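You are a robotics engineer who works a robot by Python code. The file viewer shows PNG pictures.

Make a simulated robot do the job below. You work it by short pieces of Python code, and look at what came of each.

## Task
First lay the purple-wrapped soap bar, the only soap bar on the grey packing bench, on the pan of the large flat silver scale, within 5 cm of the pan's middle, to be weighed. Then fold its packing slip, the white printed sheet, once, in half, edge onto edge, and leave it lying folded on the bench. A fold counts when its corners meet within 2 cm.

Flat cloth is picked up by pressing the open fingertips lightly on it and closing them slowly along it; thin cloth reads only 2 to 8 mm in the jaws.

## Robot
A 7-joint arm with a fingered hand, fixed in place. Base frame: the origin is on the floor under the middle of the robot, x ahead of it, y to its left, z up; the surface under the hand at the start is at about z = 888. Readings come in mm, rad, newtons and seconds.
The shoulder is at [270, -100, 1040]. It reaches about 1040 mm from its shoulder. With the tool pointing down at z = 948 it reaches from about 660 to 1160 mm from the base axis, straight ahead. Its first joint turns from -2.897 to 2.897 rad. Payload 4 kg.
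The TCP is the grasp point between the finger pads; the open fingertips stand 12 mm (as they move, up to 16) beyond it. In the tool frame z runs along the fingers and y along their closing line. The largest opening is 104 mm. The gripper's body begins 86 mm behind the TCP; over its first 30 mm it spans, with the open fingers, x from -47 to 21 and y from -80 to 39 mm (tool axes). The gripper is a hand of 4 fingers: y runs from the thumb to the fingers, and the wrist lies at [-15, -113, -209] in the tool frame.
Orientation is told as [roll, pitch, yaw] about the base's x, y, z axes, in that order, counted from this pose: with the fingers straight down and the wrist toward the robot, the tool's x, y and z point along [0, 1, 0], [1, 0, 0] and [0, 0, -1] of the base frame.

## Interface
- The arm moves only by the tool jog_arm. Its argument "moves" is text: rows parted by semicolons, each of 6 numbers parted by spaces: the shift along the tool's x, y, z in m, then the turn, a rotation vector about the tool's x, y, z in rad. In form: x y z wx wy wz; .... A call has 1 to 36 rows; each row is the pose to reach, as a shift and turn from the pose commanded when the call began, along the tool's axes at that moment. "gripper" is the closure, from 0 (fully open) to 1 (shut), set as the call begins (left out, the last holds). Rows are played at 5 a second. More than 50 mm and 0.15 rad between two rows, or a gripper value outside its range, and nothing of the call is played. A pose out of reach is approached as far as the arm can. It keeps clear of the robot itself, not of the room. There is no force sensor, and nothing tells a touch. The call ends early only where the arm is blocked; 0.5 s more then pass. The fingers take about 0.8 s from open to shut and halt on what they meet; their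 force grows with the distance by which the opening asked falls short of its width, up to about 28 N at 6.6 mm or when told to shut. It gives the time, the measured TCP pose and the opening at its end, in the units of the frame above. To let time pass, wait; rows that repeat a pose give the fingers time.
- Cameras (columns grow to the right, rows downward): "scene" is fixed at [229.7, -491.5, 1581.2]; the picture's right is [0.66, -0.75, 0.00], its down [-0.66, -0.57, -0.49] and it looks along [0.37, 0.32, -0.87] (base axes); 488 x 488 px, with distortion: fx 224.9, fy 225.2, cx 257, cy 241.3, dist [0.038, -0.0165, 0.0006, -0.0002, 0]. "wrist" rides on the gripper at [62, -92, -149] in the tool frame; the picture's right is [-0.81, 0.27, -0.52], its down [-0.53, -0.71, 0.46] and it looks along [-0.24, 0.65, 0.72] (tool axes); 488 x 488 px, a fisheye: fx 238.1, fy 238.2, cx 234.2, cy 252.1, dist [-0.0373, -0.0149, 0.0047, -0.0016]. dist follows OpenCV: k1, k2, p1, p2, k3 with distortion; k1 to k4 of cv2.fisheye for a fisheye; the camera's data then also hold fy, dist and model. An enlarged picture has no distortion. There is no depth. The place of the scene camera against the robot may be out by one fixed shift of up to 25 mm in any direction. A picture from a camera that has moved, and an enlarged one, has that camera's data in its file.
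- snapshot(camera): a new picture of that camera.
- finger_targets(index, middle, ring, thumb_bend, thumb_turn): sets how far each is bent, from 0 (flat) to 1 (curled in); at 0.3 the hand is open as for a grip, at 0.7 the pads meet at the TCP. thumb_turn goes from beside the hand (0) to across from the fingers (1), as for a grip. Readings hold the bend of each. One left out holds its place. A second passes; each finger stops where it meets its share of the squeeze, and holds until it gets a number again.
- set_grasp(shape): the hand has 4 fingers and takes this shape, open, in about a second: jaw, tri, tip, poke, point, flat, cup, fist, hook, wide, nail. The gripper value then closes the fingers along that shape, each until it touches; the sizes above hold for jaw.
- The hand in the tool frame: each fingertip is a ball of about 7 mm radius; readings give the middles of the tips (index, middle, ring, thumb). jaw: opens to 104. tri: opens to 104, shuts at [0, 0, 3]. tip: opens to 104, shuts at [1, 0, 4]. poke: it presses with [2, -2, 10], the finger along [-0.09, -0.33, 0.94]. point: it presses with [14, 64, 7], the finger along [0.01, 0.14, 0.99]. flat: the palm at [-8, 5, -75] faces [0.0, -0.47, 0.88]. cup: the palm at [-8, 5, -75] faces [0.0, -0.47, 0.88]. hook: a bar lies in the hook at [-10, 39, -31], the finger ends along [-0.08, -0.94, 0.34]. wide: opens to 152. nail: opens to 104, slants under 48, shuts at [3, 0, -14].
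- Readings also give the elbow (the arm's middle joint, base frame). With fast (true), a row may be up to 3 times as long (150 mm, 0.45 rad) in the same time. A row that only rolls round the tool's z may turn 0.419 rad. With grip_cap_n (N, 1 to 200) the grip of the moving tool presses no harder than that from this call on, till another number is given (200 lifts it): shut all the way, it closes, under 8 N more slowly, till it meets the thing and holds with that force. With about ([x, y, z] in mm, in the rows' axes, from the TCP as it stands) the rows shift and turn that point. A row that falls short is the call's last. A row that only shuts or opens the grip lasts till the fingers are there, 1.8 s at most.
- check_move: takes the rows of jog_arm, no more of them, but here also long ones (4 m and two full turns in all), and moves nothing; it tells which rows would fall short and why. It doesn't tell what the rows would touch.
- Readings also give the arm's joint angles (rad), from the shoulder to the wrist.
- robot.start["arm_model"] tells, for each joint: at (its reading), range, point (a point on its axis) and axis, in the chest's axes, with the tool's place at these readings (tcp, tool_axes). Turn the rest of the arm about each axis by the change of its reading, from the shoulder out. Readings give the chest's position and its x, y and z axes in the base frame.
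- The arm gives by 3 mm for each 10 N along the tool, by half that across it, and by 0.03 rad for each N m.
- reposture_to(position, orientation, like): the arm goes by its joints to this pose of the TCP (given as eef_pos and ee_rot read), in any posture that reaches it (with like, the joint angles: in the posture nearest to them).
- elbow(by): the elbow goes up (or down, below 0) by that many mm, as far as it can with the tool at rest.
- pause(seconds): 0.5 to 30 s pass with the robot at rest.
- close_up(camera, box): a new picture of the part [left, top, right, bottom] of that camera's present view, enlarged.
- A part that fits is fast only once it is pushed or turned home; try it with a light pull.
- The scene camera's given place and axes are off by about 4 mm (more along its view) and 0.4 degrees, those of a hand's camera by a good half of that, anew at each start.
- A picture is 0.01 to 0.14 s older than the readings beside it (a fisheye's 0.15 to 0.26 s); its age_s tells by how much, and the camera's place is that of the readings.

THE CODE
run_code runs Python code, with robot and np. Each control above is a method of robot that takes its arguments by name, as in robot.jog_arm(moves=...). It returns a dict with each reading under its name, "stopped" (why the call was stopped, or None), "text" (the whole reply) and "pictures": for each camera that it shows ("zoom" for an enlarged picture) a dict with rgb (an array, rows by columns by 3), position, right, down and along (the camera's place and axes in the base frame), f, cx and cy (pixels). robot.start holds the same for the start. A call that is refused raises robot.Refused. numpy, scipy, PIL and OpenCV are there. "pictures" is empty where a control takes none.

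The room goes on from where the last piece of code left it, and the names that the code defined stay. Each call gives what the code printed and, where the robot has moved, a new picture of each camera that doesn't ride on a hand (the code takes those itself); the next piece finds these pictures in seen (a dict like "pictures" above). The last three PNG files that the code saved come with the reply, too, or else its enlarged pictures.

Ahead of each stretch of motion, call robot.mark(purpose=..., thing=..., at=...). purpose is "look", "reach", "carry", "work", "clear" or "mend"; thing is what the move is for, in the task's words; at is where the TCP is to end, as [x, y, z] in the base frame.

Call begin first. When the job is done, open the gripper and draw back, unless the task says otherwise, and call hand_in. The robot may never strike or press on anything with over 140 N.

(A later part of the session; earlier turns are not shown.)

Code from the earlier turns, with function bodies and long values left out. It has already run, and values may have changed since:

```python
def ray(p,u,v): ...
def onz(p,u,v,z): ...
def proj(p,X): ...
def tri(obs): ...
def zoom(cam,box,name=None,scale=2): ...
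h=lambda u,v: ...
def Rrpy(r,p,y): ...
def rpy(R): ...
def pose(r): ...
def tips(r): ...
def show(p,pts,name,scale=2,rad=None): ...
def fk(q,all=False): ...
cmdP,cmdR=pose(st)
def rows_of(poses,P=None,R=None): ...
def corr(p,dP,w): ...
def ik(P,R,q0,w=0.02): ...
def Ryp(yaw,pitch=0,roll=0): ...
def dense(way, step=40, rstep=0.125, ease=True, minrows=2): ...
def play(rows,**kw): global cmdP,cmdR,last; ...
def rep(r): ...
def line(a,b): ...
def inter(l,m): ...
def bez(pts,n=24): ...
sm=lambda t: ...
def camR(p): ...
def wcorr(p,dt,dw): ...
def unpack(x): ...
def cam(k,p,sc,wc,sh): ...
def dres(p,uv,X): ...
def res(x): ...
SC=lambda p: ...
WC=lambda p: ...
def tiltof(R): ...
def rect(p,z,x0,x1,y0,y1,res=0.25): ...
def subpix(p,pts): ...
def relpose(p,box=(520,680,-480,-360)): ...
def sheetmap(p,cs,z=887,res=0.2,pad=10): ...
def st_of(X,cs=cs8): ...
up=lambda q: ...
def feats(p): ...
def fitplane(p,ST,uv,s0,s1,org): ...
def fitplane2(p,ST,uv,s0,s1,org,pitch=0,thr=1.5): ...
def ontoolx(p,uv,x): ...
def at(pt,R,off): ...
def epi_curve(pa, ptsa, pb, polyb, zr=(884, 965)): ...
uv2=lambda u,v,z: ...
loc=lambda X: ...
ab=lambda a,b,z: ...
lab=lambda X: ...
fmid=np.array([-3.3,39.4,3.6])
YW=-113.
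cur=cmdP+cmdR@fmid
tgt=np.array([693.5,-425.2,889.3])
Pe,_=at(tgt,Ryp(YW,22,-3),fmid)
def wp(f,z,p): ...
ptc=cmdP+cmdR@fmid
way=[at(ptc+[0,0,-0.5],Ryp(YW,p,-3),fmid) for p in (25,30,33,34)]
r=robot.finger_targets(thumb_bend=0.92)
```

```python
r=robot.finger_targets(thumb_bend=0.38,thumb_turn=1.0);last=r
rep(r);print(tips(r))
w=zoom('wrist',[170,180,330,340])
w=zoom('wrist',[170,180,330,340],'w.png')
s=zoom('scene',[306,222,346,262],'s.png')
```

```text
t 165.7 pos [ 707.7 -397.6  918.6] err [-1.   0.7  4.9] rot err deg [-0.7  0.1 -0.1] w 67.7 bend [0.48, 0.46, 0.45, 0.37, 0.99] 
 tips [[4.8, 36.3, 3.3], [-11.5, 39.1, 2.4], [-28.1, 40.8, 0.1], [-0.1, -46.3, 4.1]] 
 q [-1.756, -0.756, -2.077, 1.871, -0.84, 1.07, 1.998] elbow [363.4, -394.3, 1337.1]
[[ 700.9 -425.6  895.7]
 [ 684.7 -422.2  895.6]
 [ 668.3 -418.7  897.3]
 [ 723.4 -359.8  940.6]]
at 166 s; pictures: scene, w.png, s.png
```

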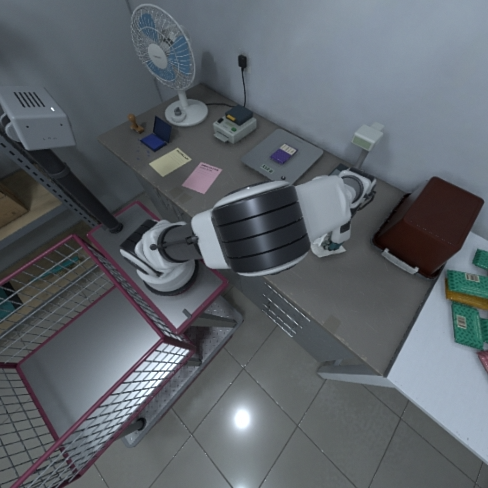

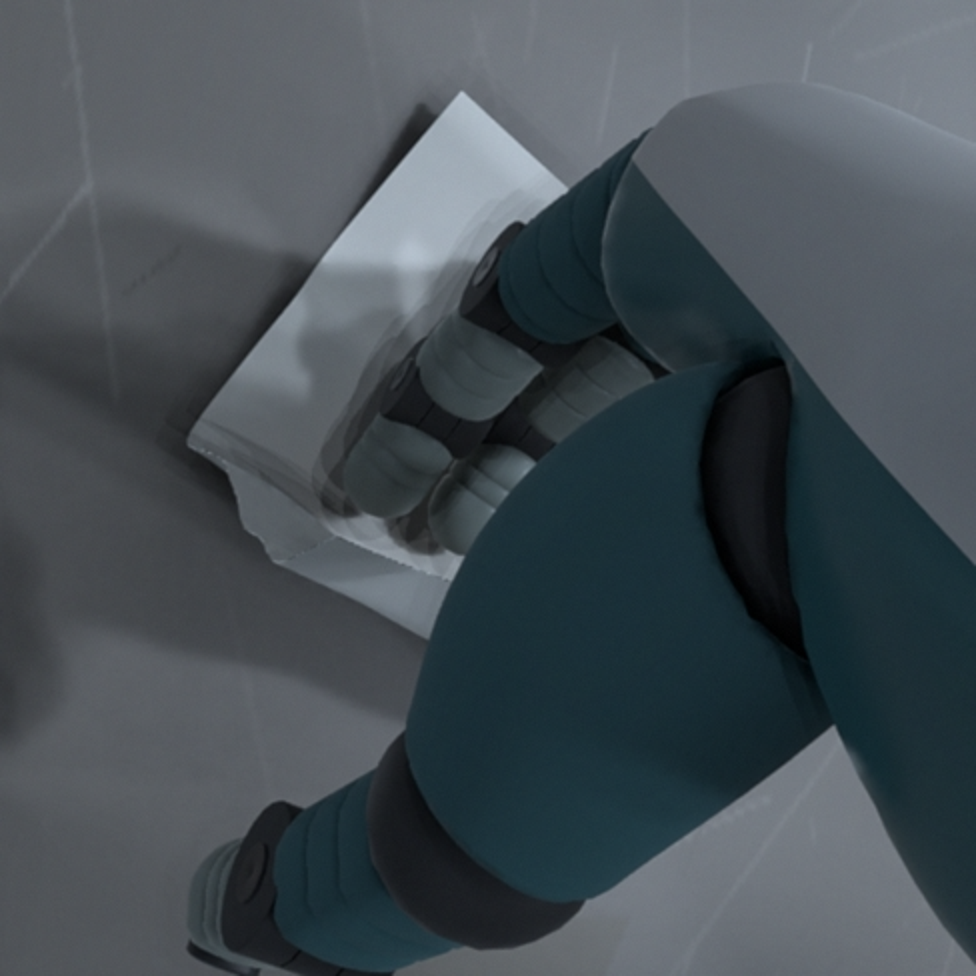

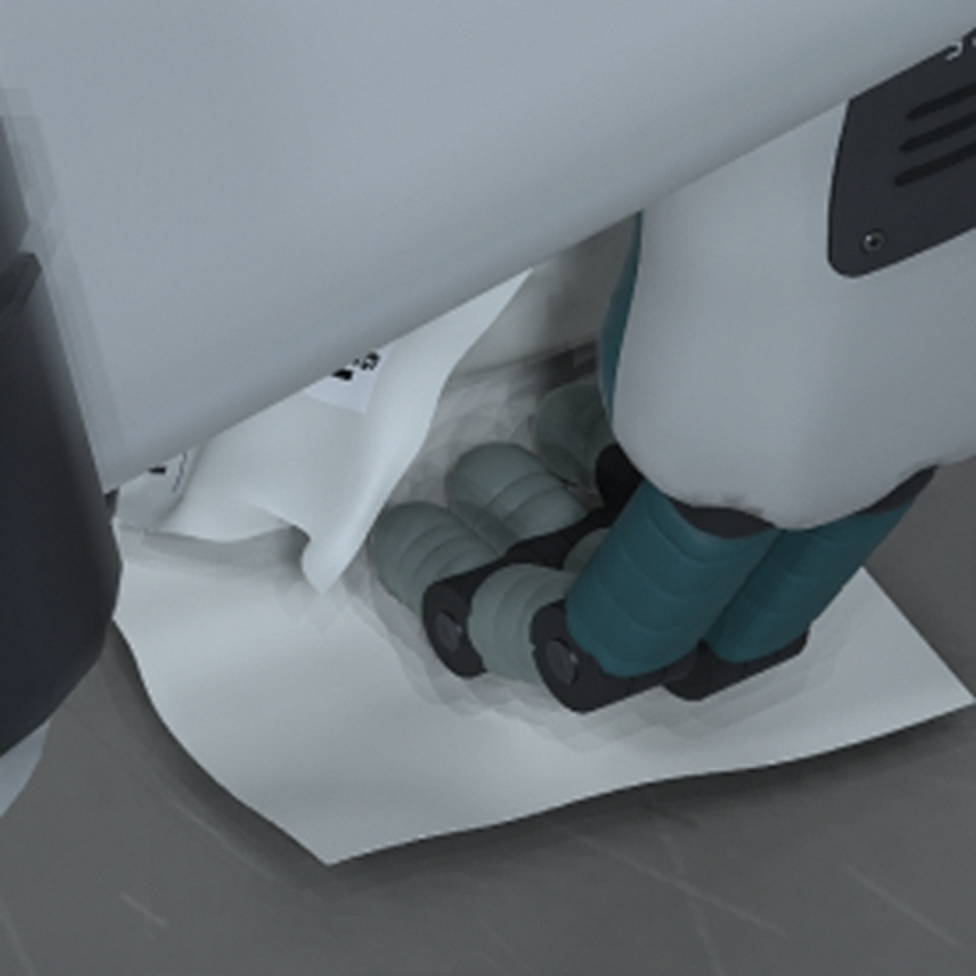

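```python
W=WC(w);S=SC(s);print(W['position'])
for nm,uv in dict(spineR=(188,443),a=(228,472),a2=(243,527),b=(275,563),BR=(335,537),e=(450,580),ap=(430,637)).items():
    print(nm,[onz(W,*h(*uv),z).round(1).tolist() for z in (890,900,910,920,930,940,950,960)])
for nm,uv in dict(BL=(321,592),e1=(440,395),e2=(530,272),TL=(328,865)).items():
    print(nm,[onz(S,*h(*uv),z).round(1).tolist() for z in (890,900,910,925,940,950,960)])
print(tri([(W,*h(462,92)),(S,*h(978,705))]))
```

```text
[ 769.5 -425.4 1093.7]
spineR [[733.1, -423.7, 890.0], [734.9, -423.8, 900.0], [736.7, -423.9, 910.0], [738.5, -424.0, 920.0], [740.3, -424.1, 930.0], [742.1, -424.1, 940.0], [743.8, -424.2, 950.0], [745.6, -424.3, 960.0]]
a [[726.0, -420.4, 890.0], [728.1, -420.6, 900.0], [730.2, -420.9, 910.0], [732.4, -421.1, 920.0], [734.5, -421.4, 930.0], [736.6, -421.6, 940.0], [738.8, -421.9, 950.0], [740.9, -422.1, 960.0]]
a2 [[721.8, -412.1, 890.0], [724.2, -412.8, 900.0], [726.5, -413.4, 910.0], [728.9, -414.1, 920.0], [731.2, -414.7, 930.0], [733.5, -415.4, 940.0], [735.9, -416.0, 950.0], [738.2, -416.7, 960.0]]
b [[715.5, -407.3, 890.0], [718.2, -408.2, 900.0], [720.8, -409.1, 910.0], [723.5, -409.9, 920.0], [726.1, -410.8, 930.0], [728.8, -411.7, 940.0], [731.4, -412.6, 950.0], [734.0, -413.5, 960.0]]
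BR [[706.4, -413.1, 890.0], [709.5, -413.7, 900.0], [712.6, -414.3, 910.0], [715.7, -414.9, 920.0], [718.7, -415.5, 930.0], [721.8, -416.1, 940.0], [724.9, -416.7, 950.0], [728.0, -417.3, 960.0]]
e [[684.9, -409.2, 890.0], [689.1, -410.0, 900.0], [693.2, -410.8, 910.0], [697.4, -411.6, 920.0], [701.5, -412.4, 930.0], [705.7, -413.2, 940.0], [709.8, -414.0, 950.0], [714.0, -414.8, 960.0]]
ap [[686.5, -399.2, 890.0], [690.6, -400.4, 900.0], [694.7, -401.7, 910.0], [698.8, -403.0, 920.0], [702.8, -404.3, 930.0], [706.9, -405.6, 940.0], [711.0, -406.9, 950.0], [715.0, -408.2, 960.0]]
BL [[659.3, -411.1, 890.0], [653.2, -412.3, 900.0], [647.1, -413.5, 910.0], [638.0, -415.3, 925.0], [628.8, -417.1, 940.0], [622.7, -418.3, 950.0], [616.6, -419.5, 960.0]]
e1 [[697.4, -405.9, 890.0], [690.8, -407.2, 900.0], [684.1, -408.4, 910.0], [674.1, -410.4, 925.0], [664.1, -412.3, 940.0], [657.5, -413.6, 950.0], [650.8, -414.8, 960.0]]
e2 [[723.5, -404.2, 890.0], [716.5, -405.5, 900.0], [709.5, -406.8, 910.0], [698.9, -408.8, 925.0], [688.3, -410.7, 940.0], [681.3, -412.1, 950.0], [674.3, -413.4, 960.0]]
TL [[624.5, -435.5, 890.0], [618.9, -436.4, 900.0], [613.3, -437.2, 910.0], [605.0, -438.5, 925.0], [596.6, -439.7, 940.0], [591.0, -440.6, 950.0], [585.4, -441.4, 960.0]]
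(array([ 701.1, -488.8,  895.2]), [np.float64(0.49553737361866107), np.float64(0.49553737361877487)])
at 166 s; pictures: none, as the robot has not moved
```

```python
YW=-115.
ed=np.array([-0.43,-0.903,0]);et3=np.array([0.903,-0.43,0])
cur=cmdP+cmdR@fmid
tgt=cur+43*ed;tgt[2]=889.5;print(cur,tgt)
Pe,_=at(tgt,Ryp(YW,26,-3),fmid)
robot.mark(purpose='work',thing='packing slip',at=[float(x) for x in (Pe+[0,0,5]).round()])
def wp(f,z,p,yw=YW): 
    q=cur+(tgt-cur)*f;q[2]=z;return at(q,Ryp(yw,p,-3),fmid)
way=[wp(0,897,32,-113),wp(0.1,904,28,-113.5),wp(0.35,909,24,-114),wp(0.68,909,22),wp(0.93,905,22),wp(1,897,24),wp(1,889.5,26)]
r=play(way);rep(r);print(tips(r))
w=zoom('wrist',[160,200,330,370])
w=zoom('wrist',[160,200,330,370],'w.png')
s=zoom('scene',[303,217,353,267],'s.png')
```

```text
[ 693.5 -425.2  888.8] [ 675.  -464.   889.5]
t 167.5 pos [ 690.6 -435.4  914.8] err [-1.9 -0.6  5. ] rot err deg [-0.5 -0.3 -0. ] w 71.2 bend [0.48, 0.45, 0.45, 0.37, 0.99] 
 tips [[4.8, 36.3, 3.3], [-11.0, 39.3, 4.0], [-28.1, 40.8, 0.1], [-0.2, -50.4, 3.4]] 
 q [-1.778, -0.721, -2.147, 1.874, -0.93, 1.087, 2.051] elbow [363.6, -381.3, 1347.0]
[[ 681.7 -465.7  895.9]
 [ 666.2 -461.5  894.6]
 [ 649.5 -457.4  898.2]
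 [ 710.  -392.7  933.6]]
at 167 s; pictures: scene, w.png, s.png
```

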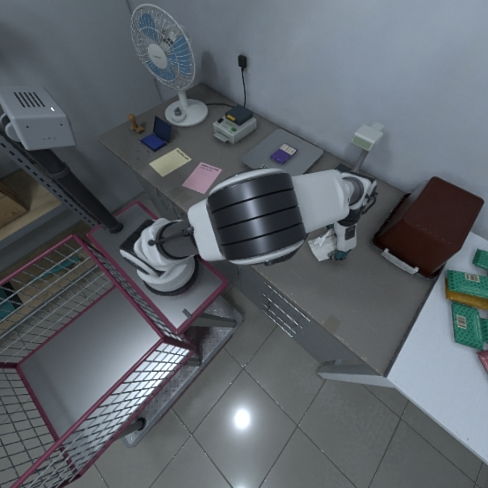

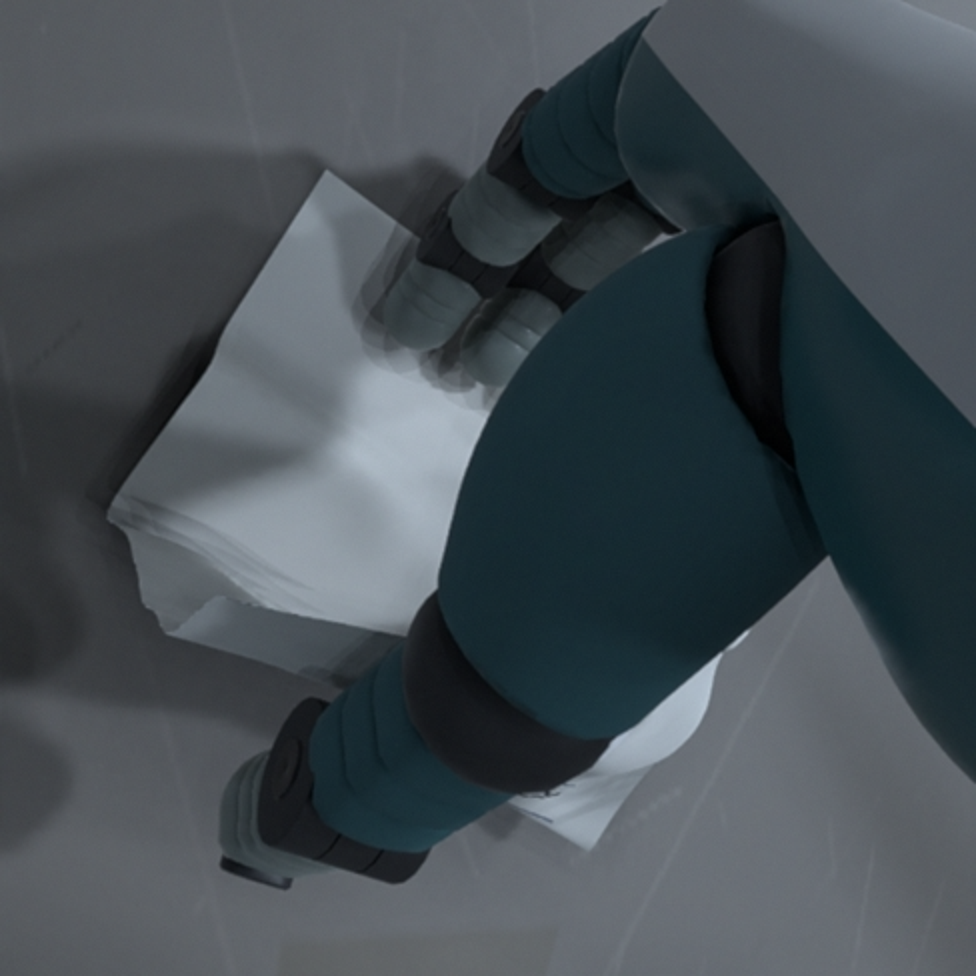

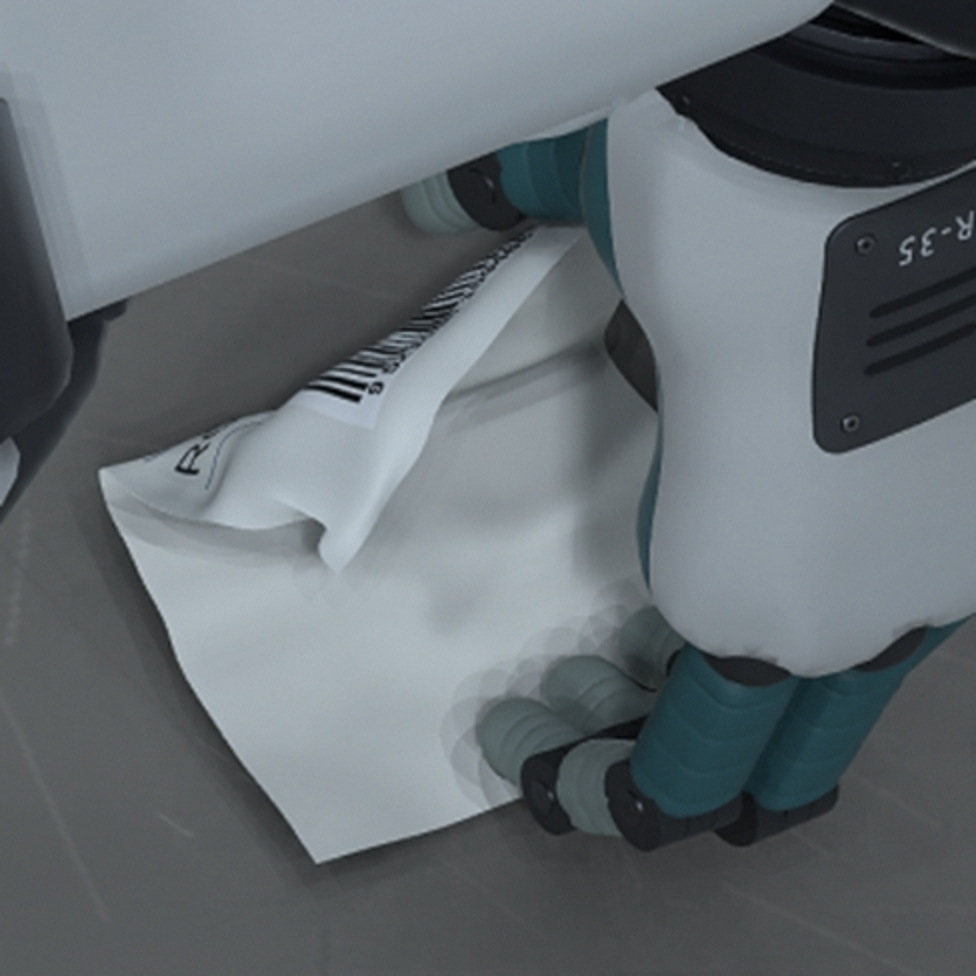

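```python
r=robot.finger_targets(thumb_bend=0.74,thumb_turn=1.0);last=r
rep(r);print(tips(r))
w=zoom('wrist',[160,200,330,370])
w=zoom('wrist',[160,200,330,370],'w.png')
s=zoom('scene',[303,217,353,267],'s.png')
```

```text
t 168.5 pos [ 690.6 -435.5  914.7] err [-1.9 -0.7  4.9] rot err deg [-0.7 -0.2  0.1] w 22.3 bend [0.48, 0.46, 0.45, 0.76, 1.0] 
 tips [[4.8, 36.3, 3.3], [-10.6, 39.2, 3.6], [-28.1, 40.8, 0.1], [0.9, -0.4, 1.4]] 
 q [-1.78, -0.719, -2.149, 1.874, -0.932, 1.087, 2.054] elbow [362.3, -380.4, 1345.6]
[[ 681.8 -465.9  895.9]
 [ 666.6 -461.9  895. ]
 [ 649.5 -457.7  898.2]
 [ 691.8 -435.   913.6]]
at 169 s; pictures: scene, w.png, s.png
```

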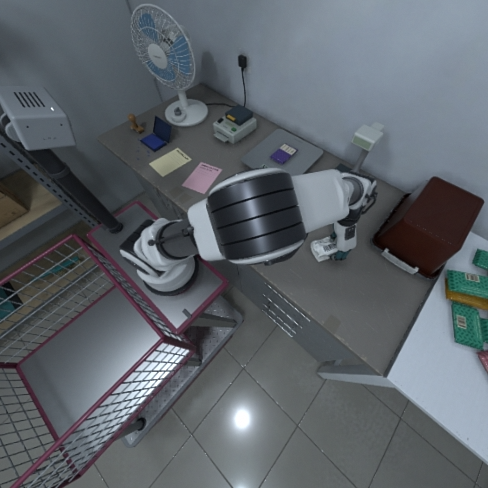

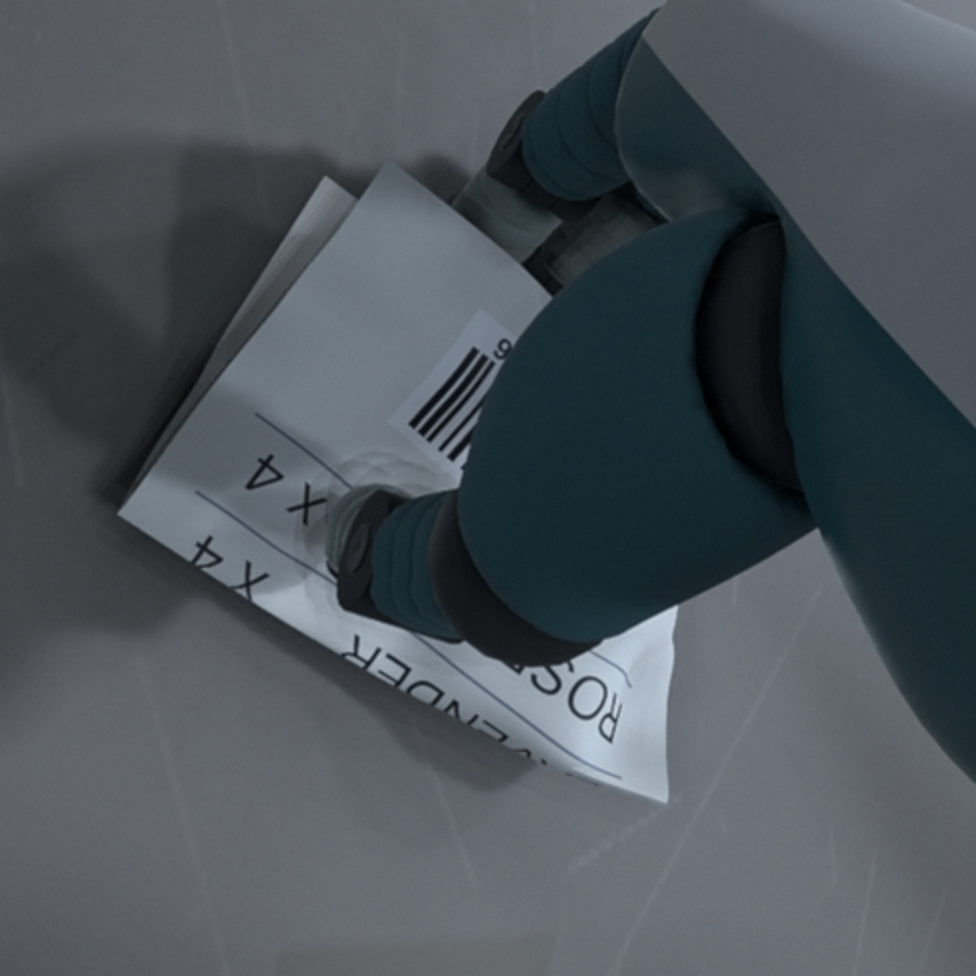

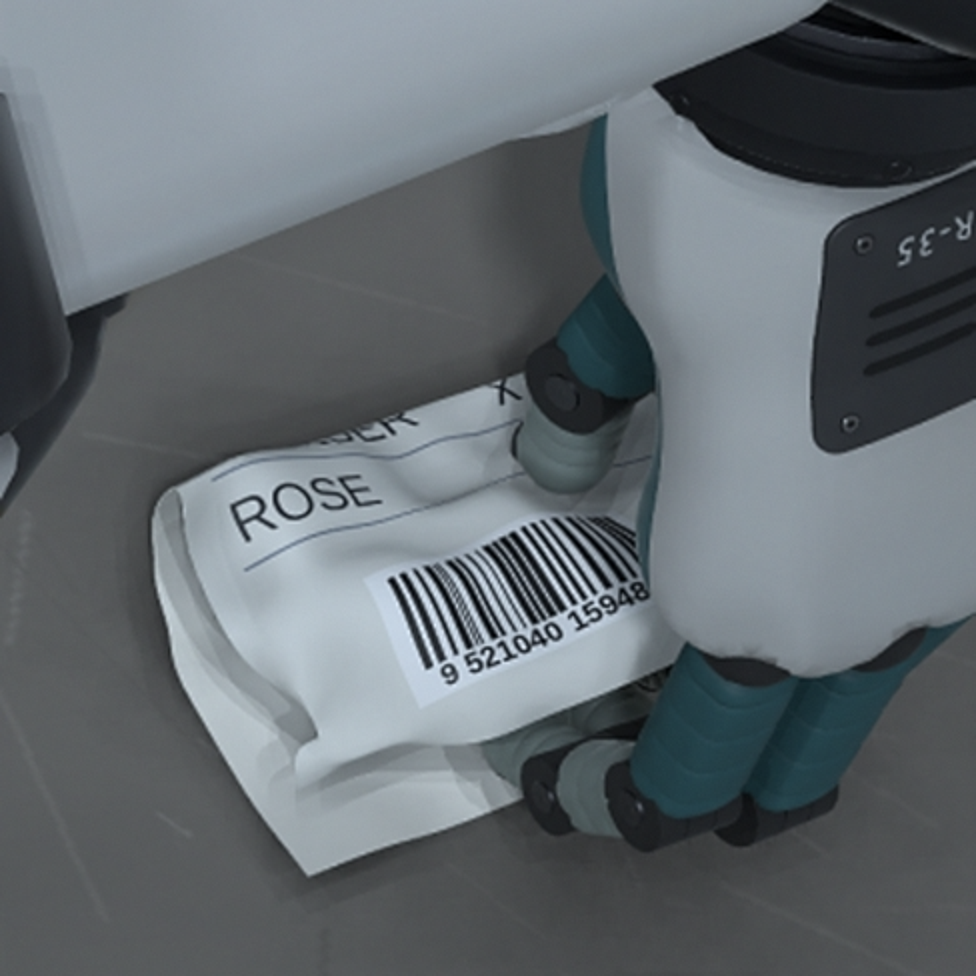

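```python
W=WC(w);S=SC(s);print(W['position'])
print('spineL',tri([(W,*h(668,802)),(S,*h(165,492))]))
for nm,uv in dict(spineR=(117,515),BR=(388,163),TR=(326,176),e=(550,293)).items():
    print(nm,[onz(W,*h(*uv),z).round(1).tolist() for z in (890,900,910,920,930)])
for nm,uv in dict(BL=(298,786),e1=(470,741),e2=(670,672),TL=(308,877)).items():
    print(nm,[onz(S,*h(*uv),z).round(1).tolist() for z in (890,900,910,920,930)])
s1=zoom('scene',[308,240,334,266],'s1.png')
```

```text
[ 760.3 -442.1 1086.9]
spineL (array([ 638.1, -387.1,  917.7]), [np.float64(0.5144145982082385), np.float64(0.5144145982082182)])
spineR [[730.0, -424.6, 890.0], [731.6, -425.5, 900.0], [733.1, -426.4, 910.0], [734.6, -427.3, 920.0], [736.2, -428.2, 930.0]]
BR [[690.7, -491.6, 890.0], [694.2, -489.1, 900.0], [697.8, -486.6, 910.0], [701.3, -484.1, 920.0], [704.8, -481.6, 930.0]]
TR [[702.1, -486.9, 890.0], [705.1, -484.7, 900.0], [708.0, -482.4, 910.0], [711.0, -480.1, 920.0], [713.9, -477.8, 930.0]]
e [[654.7, -473.0, 890.0], [660.1, -471.4, 900.0], [665.4, -469.8, 910.0], [670.8, -468.3, 920.0], [676.2, -466.7, 930.0]]
BL [[622.4, -432.1, 890.0], [616.8, -433.0, 900.0], [611.3, -433.9, 910.0], [605.7, -434.8, 920.0], [600.2, -435.7, 930.0]]
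e1 [[649.1, -449.5, 890.0], [643.2, -450.1, 900.0], [637.2, -450.7, 910.0], [631.3, -451.4, 920.0], [625.3, -452.0, 930.0]]
e2 [[683.4, -468.1, 890.0], [677.0, -468.5, 900.0], [670.5, -468.9, 910.0], [664.1, -469.2, 920.0], [657.6, -469.6, 930.0]]
TL [[609.3, -443.0, 890.0], [603.9, -443.7, 900.0], [598.6, -444.4, 910.0], [593.2, -445.2, 920.0], [587.8, -445.9, 930.0]]
at 169 s; pictures: s1.png
```

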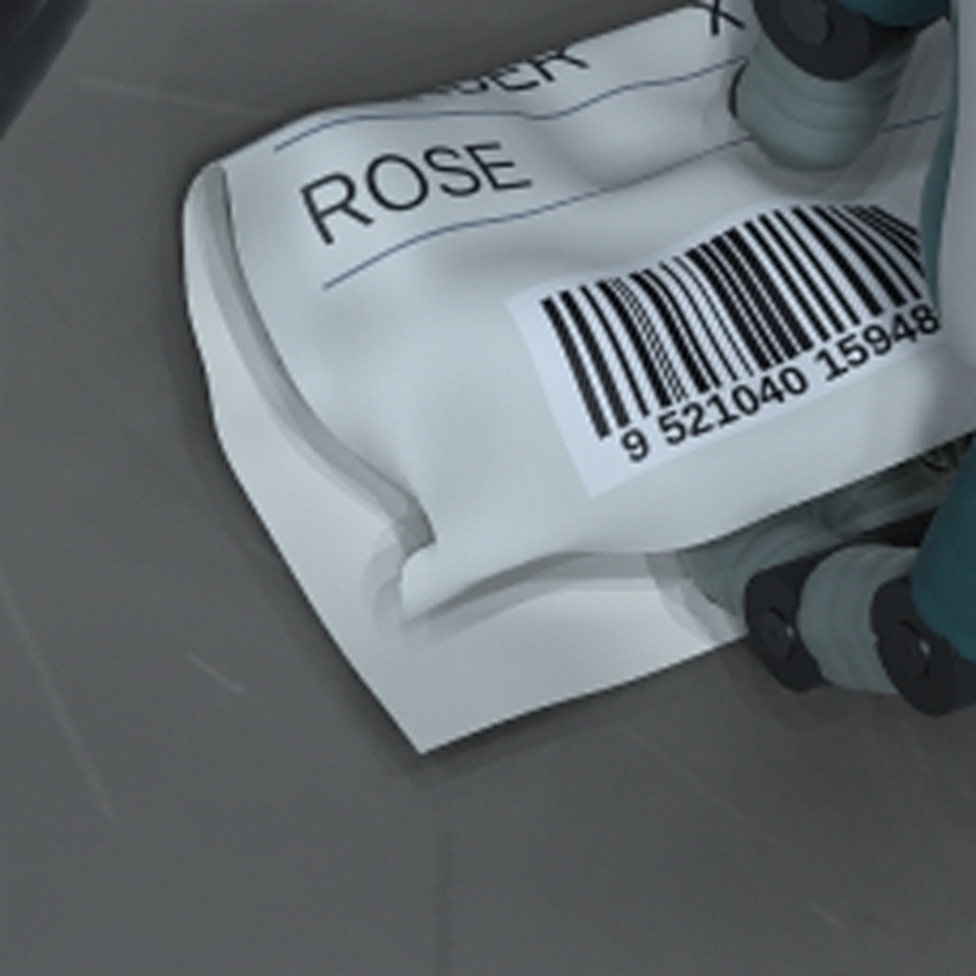

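```python
ptc=cmdP+cmdR@fmid
Pe,_=at(ptc,Ryp(YW,6,-3),fmid)
robot.mark(purpose='work',thing='packing slip',at=[float(x) for x in (Pe+[0,0,5]).round()])
way=[at(ptc,Ryp(YW,p,-3),fmid) for p in (23,18,13,9,6)]
r=play(way);rep(r);print(tips(r))
w=zoom('wrist',[160,200,330,370])
w=zoom('wrist',[160,200,330,370],'w.png')
s=zoom('scene',[303,217,353,267],'s.png')
```

```text
t 170.0 pos [ 694.9 -429.2  904.3] err [0.3 1.1 7.3] rot err deg [-0.7  0.2 -0.2] w 20.4 bend [0.49, 0.45, 0.45, 0.77, 1.0] 
 tips [[5.6, 34.8, 2.5], [-10.6, 40.3, 4.0], [-28.1, 40.8, 0.1], [1.0, 0.3, 0.1]] 
 q [-1.99, -0.719, -2.232, 1.923, -1.196, 1.269, 2.363] elbow [421.5, -358.3, 1343.7]
[[ 685.2 -462.7  898.3]
 [ 668.2 -460.6  897.1]
 [ 652.2 -454.1  901.8]
 [ 695.7 -429.9  904.1]]
at 170 s; pictures: scene, w.png, s.png
```

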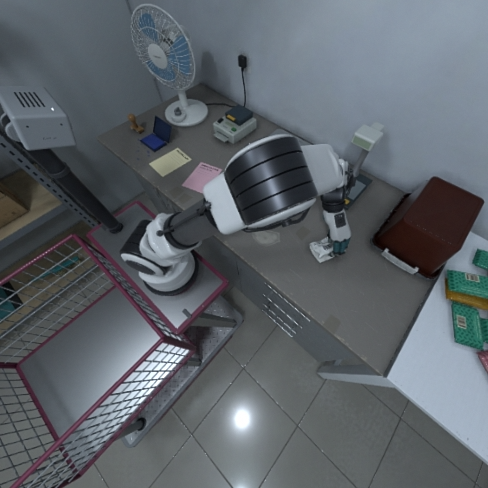

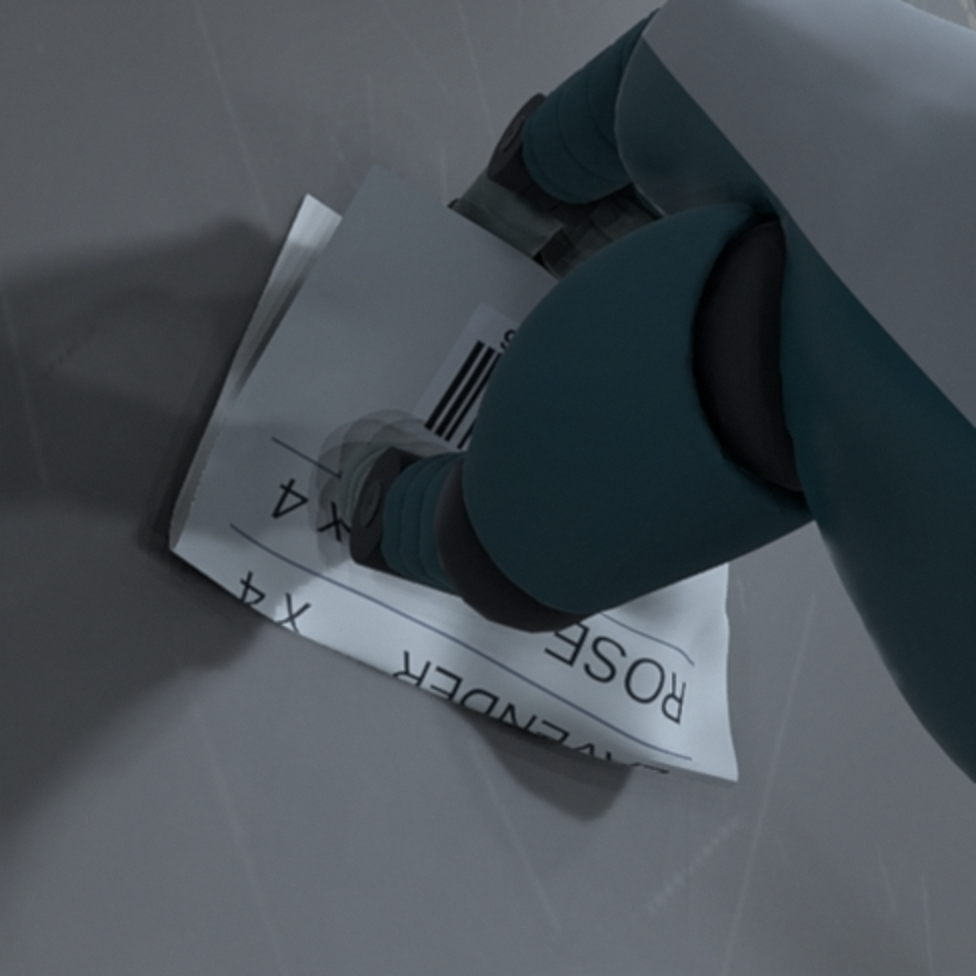

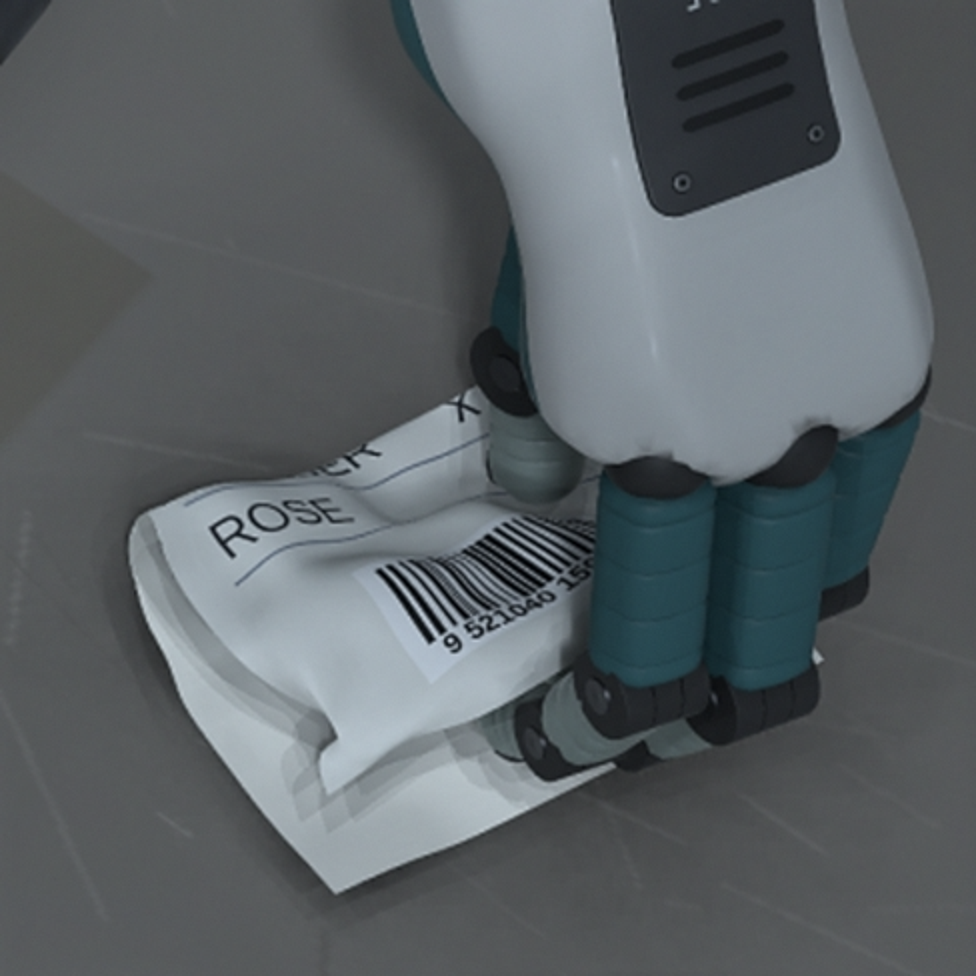

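```python
thc=np.array([1,0,0.5]);ptt=cmdP+cmdR@thc
robot.mark(purpose='work',thing='packing slip',at=[695,-429,903])
r=play([at(ptt+[0,0,-0.5],Ryp(YW,3,-3),thc),at(ptt+[0,0,-1],Ryp(YW,0,-3),thc)])
r=robot.finger_targets(index=0.22,middle=0.22,ring=0.22);last=r
rep(r);print(tips(r))
w=zoom('wrist',[160,200,330,370])
w=zoom('wrist',[160,200,330,370],'w.png')
s=zoom('scene',[303,217,353,267],'s.png')
```

```text
t 172.2 pos [ 692.3 -429.5  897.8] err [-2.3  0.8  1.8] rot err deg [-0.1 -0.2  0.2] w 46.1 bend [0.3, 0.22, 0.24, 0.75, 1.0] 
 tips [[6.4, 60.9, 1.6], [-10.5, 72.2, 2.3], [-29.1, 69.4, -3.0], [1.5, 1.4, -0.1]] 
 q [-2.032, -0.745, -2.238, 1.937, -1.269, 1.346, 2.438] elbow [432.4, -358.9, 1336.2]
[[ 672.5 -487.4  895.9]
 [ 652.4 -490.6  896. ]
 [ 636.9 -480.3  902.2]
 [ 693.1 -431.4  897.8]]
at 172 s; pictures: scene, w.png, s.png
```

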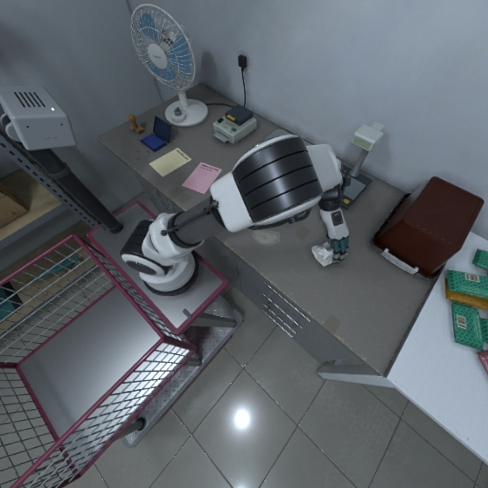

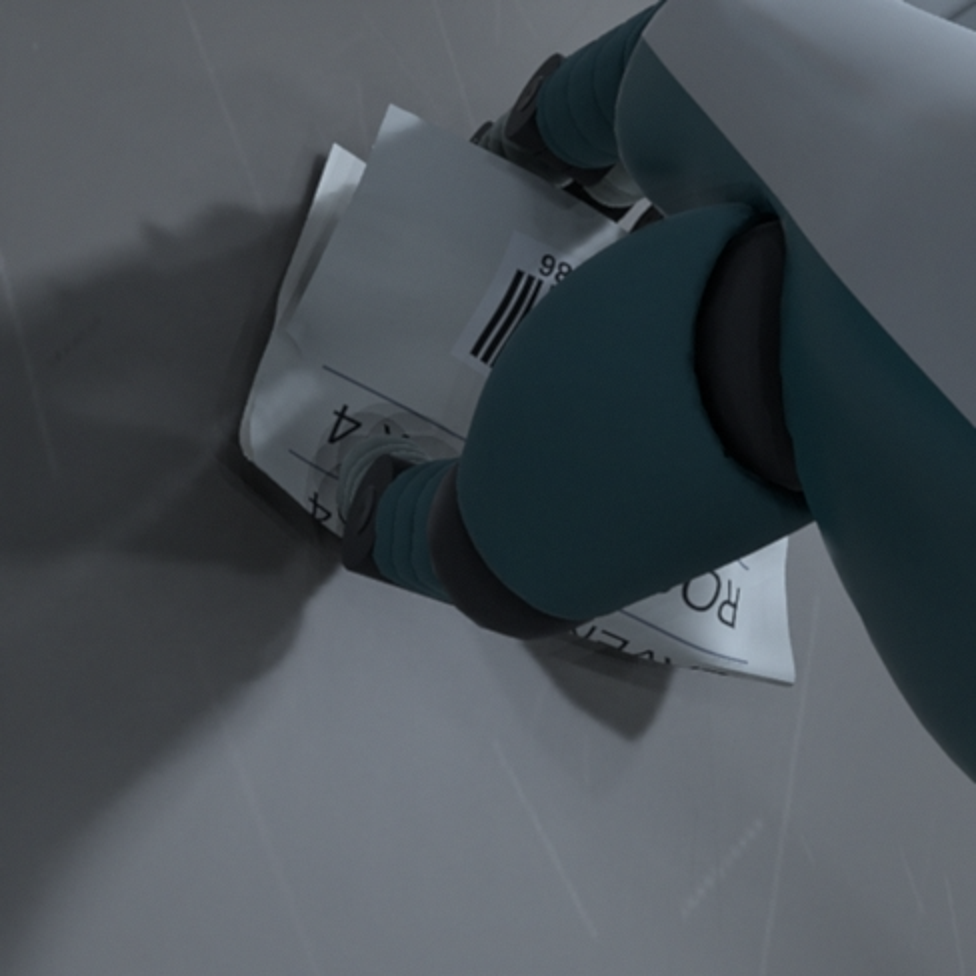

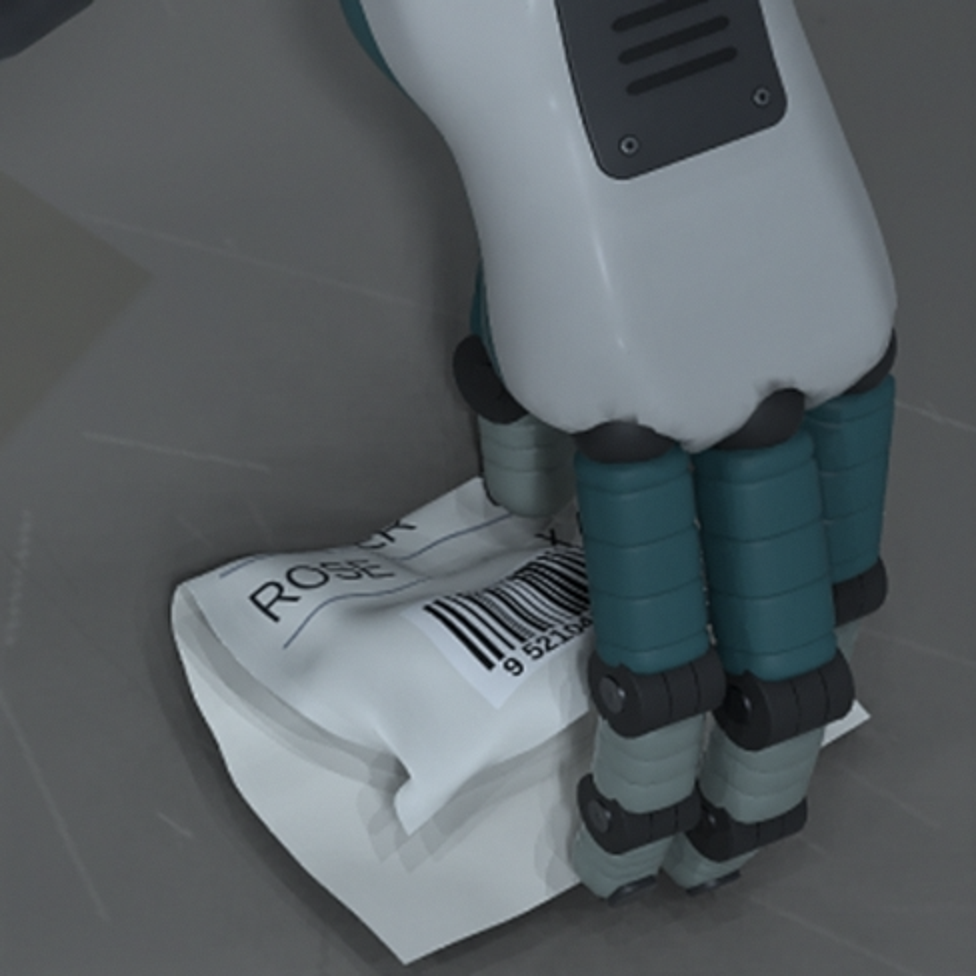

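```python
W=WC(w);S=SC(s);print(W['position'])
print('spineL',tri([(W,*h(795,683)),(S,*h(182,583))]))
print('TR',tri([(W,*h(334,143)),(S,*h(871,718))]))
for nm,uv in dict(spineR=(243,455),k=(288,332),BR=(391,104),e=(620,228)).items():
    print(nm,[onz(W,*h(*uv),z).round(1).tolist() for z in (890,900,910,920,930)])
for nm,uv in dict(BL=(407,834),e1=(490,765),e2=(590,712),TL=(405,965),h=(580,885)).items():
    print(nm,[onz(S,*h(*uv),z).round(1).tolist() for z in (890,900,910,920,930)])
print(epi_curve(S,[(260,555),(330,548),(400,515),(475,478)],W,[(243,455),(335,535),(560,635),(670,666),(795,683)]))
```

```text
[ 794.6 -372.3 1045. ]
spineL (array([ 628.1, -398.5,  913.5]), [np.float64(0.2878827229423853), np.float64(0.28788272294230477)])
TR (array([ 698.1, -498.9,  891.1]), [np.float64(0.14139701998859525), np.float64(0.14139701998888715)])
spineR [[717.3, -435.0, 890.0], [722.3, -431.0, 900.0], [727.3, -426.9, 910.0], [732.3, -422.9, 920.0], [737.2, -418.9, 930.0]]
k [[708.7, -457.9, 890.0], [714.2, -452.4, 900.0], [719.8, -446.9, 910.0], [725.3, -441.3, 920.0], [730.9, -435.8, 930.0]]
BR [[683.4, -514.0, 890.0], [690.6, -504.8, 900.0], [697.8, -495.7, 910.0], [704.9, -486.5, 920.0], [712.1, -477.4, 930.0]]
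e [[623.7, -500.6, 890.0], [634.7, -492.3, 900.0], [645.7, -484.0, 910.0], [656.8, -475.7, 920.0], [667.8, -467.5, 930.0]]
BL [[627.1, -451.1, 890.0], [621.5, -451.7, 900.0], [615.9, -452.3, 910.0], [610.3, -452.9, 920.0], [604.6, -453.5, 930.0]]
e1 [[647.5, -454.5, 890.0], [641.6, -455.1, 900.0], [635.7, -455.7, 910.0], [629.8, -456.2, 920.0], [623.8, -456.8, 930.0]]
e2 [[667.6, -461.9, 890.0], [661.4, -462.4, 900.0], [655.1, -462.8, 910.0], [648.9, -463.3, 920.0], [642.7, -463.7, 930.0]]
TL [[606.6, -464.1, 890.0], [601.3, -464.5, 900.0], [595.9, -465.0, 910.0], [590.6, -465.4, 920.0], [585.3, -465.8, 930.0]]
h [[638.5, -478.2, 890.0], [632.7, -478.4, 900.0], [626.9, -478.6, 910.0], [621.1, -478.8, 920.0], [615.3, -479.0, 930.0]]
[[ 648.  -403.6  902.5    0. ]
 [ 663.2 -410.7  892.8    0.3]
 [ 678.  -416.   891.     0.2]
 [ 694.  -421.7  889.8    0. ]]
at 172 s; pictures: none, as the robot has not moved
```

```python
robot.mark(purpose='work',thing='packing slip',at=[700,-432,965])
P=cmdP.copy()
way=[(P+[0,-1,6],cmdR),(P+[0,-2,18],cmdR),(P+[1,-3,36],Ryp(YW,2,-2)),(P+[4,-3,56],Ryp(YW+2,4,-1)),(P+[6,-2,68],Ryp(YW+3,5,0))]
r=play(way);rep(r)
w=zoom('wrist',[140,215,300,375])
w=zoom('wrist',[140,215,300,375],'w.png')
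s=zoom('scene',[303,222,348,267],'s.png')
```

```text
t 173.7 pos [ 699.1 -430.5  967. ] err [-1.5  1.8  3. ] rot err deg [-0.1  0.  -0.3] w 53.2 bend [0.25, 0.22, 0.22, 0.76, 1.0] 
 tips [[7.3, 69.2, -2.4], [-11.5, 72.9, 1.3], [-28.3, 71.3, -3.4], [1.2, 0.1, 1.0]] 
 q [-1.899, -0.632, -2.11, 1.913, -1.168, 1.3, 2.272] elbow [386.6, -338.5, 1370.4]
at 174 s; pictures: scene, w.png, s.png
```

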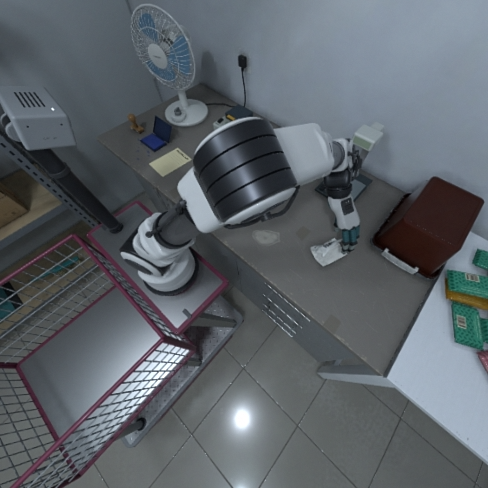

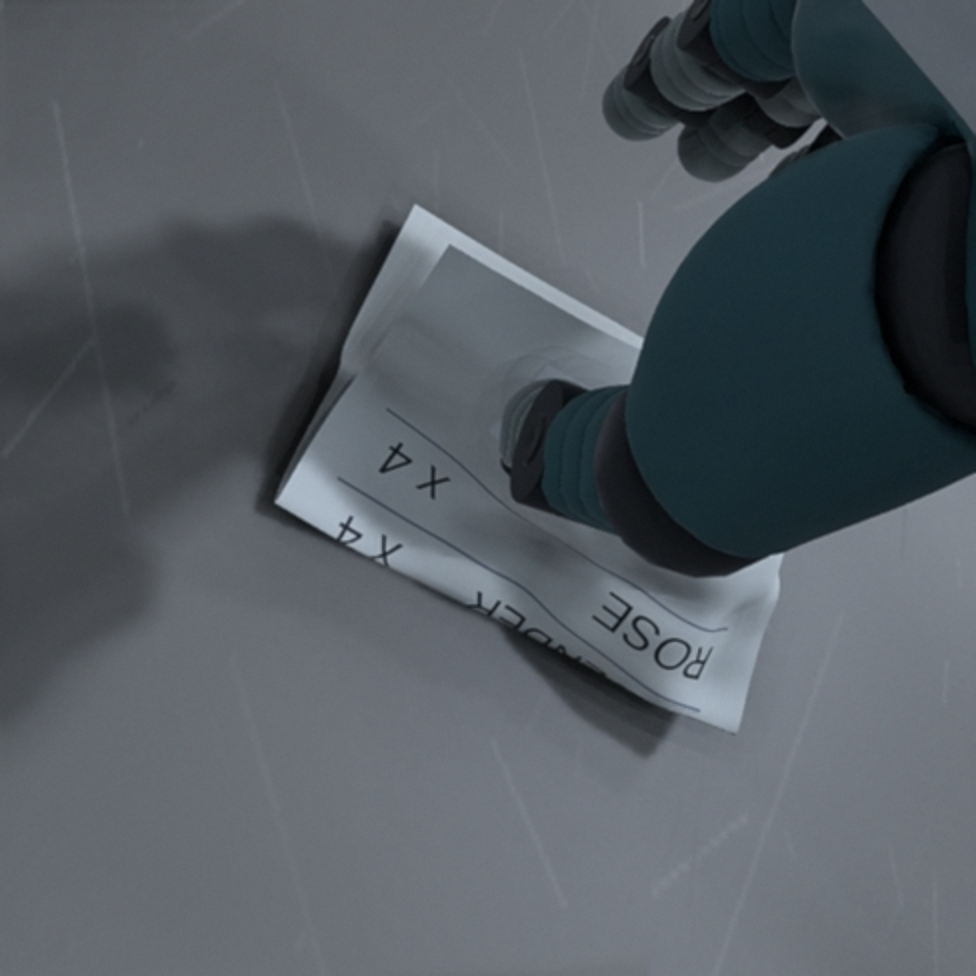

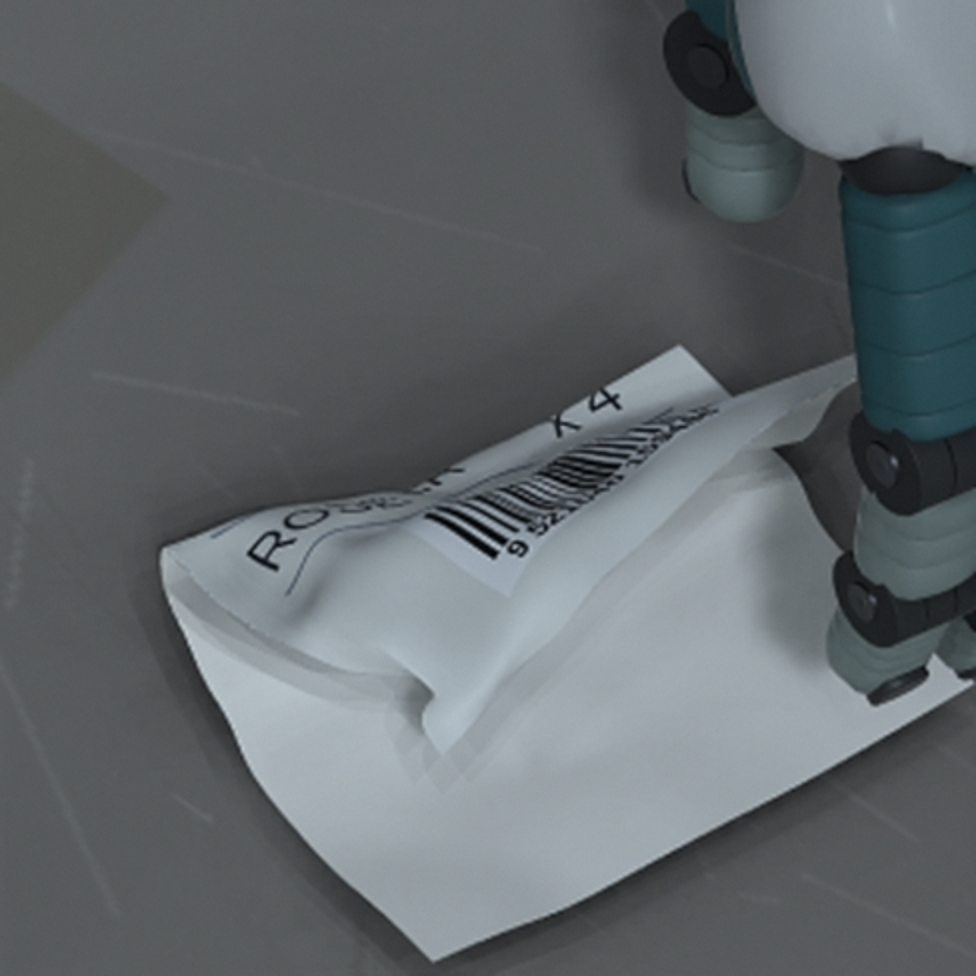

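```python
W=WC(w);S=SC(s);print(W['position'])
for nm,a,b in [('spineL',(738,733),(163,549)),('spineR',(275,501),(681,345)),('kinkbase',(341,360),(790,465))]:
    X,e=tri([(W,*h(*a)),(S,*h(*b))]);print(nm,X.round(1),np.round(e,2))
for nm,uv in dict(k=(355,377),BR=(451,244),TR=(415,204),e=(638,347)).items():
    print(nm,[onz(W,*h(*uv),z).round(1).tolist() for z in (890,900,910,920,930,940,950)])
for nm,uv in dict(BL=(443,755),TL=(434,962),k=(733,398)).items():
    print(nm,[onz(S,*h(*uv),z).round(1).tolist() for z in (890,900,910,920,930,940)])
print('edge',epi_curve(W,[(451,244),(500,272),(560,306),(636,346)],S,[(443,755),(500,690),(560,630),(590,590),(680,495),(740,448),(800,405),(855,380),(900,360)],zr=(895,975)))
print('spine',epi_curve(S,[(230,520),(300,502),(400,490),(480,450),(580,395)],W,[(275,501),(400,573),(490,618),(610,680),(680,712),(738,733)]))
```

```text
[ 786.2 -378.2 1124.6]
spineL [ 626.9 -393.6  906.3] [0.2 0.2]
spineR [ 721.3 -432.9  891.8] [0.3 0.3]
kinkbase [ 711.5 -459.5  896.4] [2. 2.]
k [[706.8, -460.7, 890.0], [710.2, -457.1, 900.0], [713.6, -453.6, 910.0], [716.9, -450.1, 920.0], [720.3, -446.6, 930.0], [723.7, -443.1, 940.0], [727.1, -439.6, 950.0]]
BR [[686.6, -495.3, 890.0], [690.8, -490.3, 900.0], [695.1, -485.4, 910.0], [699.3, -480.4, 920.0], [703.6, -475.4, 930.0], [707.8, -470.4, 940.0], [712.1, -465.4, 950.0]]
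TR [[695.8, -503.3, 890.0], [699.6, -498.0, 900.0], [703.5, -492.6, 910.0], [707.3, -487.3, 920.0], [711.2, -482.0, 930.0], [715.0, -476.6, 940.0], [718.9, -471.3, 950.0]]
e [[637.3, -479.0, 890.0], [643.7, -474.7, 900.0], [650.0, -470.4, 910.0], [656.4, -466.1, 920.0], [662.7, -461.8, 930.0], [669.1, -457.5, 940.0], [675.4, -453.2, 950.0]]
BL [[635.3, -444.2, 890.0], [629.5, -444.9, 900.0], [623.8, -445.7, 910.0], [618.0, -446.4, 920.0], [612.3, -447.1, 930.0], [606.5, -447.8, 940.0]]
TL [[605.3, -462.3, 890.0], [600.0, -462.7, 900.0], [594.7, -463.2, 910.0], [589.4, -463.6, 920.0], [584.1, -464.1, 930.0], [578.8, -464.5, 940.0]]
k [[719.5, -444.0, 890.0], [712.5, -444.7, 900.0], [705.5, -445.4, 910.0], [698.5, -446.1, 920.0], [691.6, -446.9, 930.0], [684.6, -447.6, 940.0]]
edge [[ 708.9 -469.1  942.5   25.7]
 [ 701.5 -463.5  947.2    1.4]
 [ 690.3 -458.8  948.5    0.1]
 [ 674.9 -454.   948.5    0. ]]
spine [[ 640.3 -398.   902.2    0.1]
 [ 652.9 -403.8  897.8    0. ]
 [ 670.4 -413.3  889.2    0.1]
 [ 685.  -418.8  889.2    0. ]
 [ 703.  -425.4  891.     0. ]]
at 174 s; pictures: none, as the robot has not moved
```

```python
YW=-112.5
SR=np.array([721.3,-432.9,0]);ed=np.array([-0.384,-0.923,0]);et3=np.array([0.923,-0.384,0])
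def sp(t,d,z): return SR+(t-105)*et3+d*ed+[0,0,z]
fj=np.array([-2.5,43.4,3.8]);Rd=Ryp(YW,3,-3)
off=np.array([0.8,-1.2,-1.8])
Pe,_=at(sp(72,59,898),Rd,fj)
robot.mark(purpose='work',thing='packing slip',at=[float(x) for x in Pe.round()])
way=[at(sp(72,d,z)+off,Rd,fj) for d,z in [(60,972),(45,976),(32,974),(28,966),(29,957)]]
r=play(way,gripper=0.3);rep(r);print(tips(r))
w=zoom('wrist',[150,200,310,360])
w=zoom('wrist',[150,200,310,360],'w.png')
s=zoom('scene',[303,217,353,267],'s.png')
```

```text
t 175.1 pos [ 697.4 -407.7  963.7] err [-2.1  1.7  2.6] rot err deg [-0.  -0.2  0. ] w 71.9 bend [0.42, 0.41, 0.42, 0.43, 0.99] 
 tips [[6.2, 42.6, 4.0], [-10.7, 44.1, 4.8], [-28.4, 43.9, 0.0], [0.2, -43.8, 2.8]] 
 q [-1.957, -0.641, -2.115, 1.918, -1.152, 1.368, 2.297] elbow [404.5, -338.4, 1368.5]
[[ 686.8 -449.1  957.2]
 [ 670.6 -444.   957.1]
 [ 654.4 -437.4  962.8]
 [ 714.2 -367.2  963.2]]
at 175 s; pictures: scene, w.png, s.png
```

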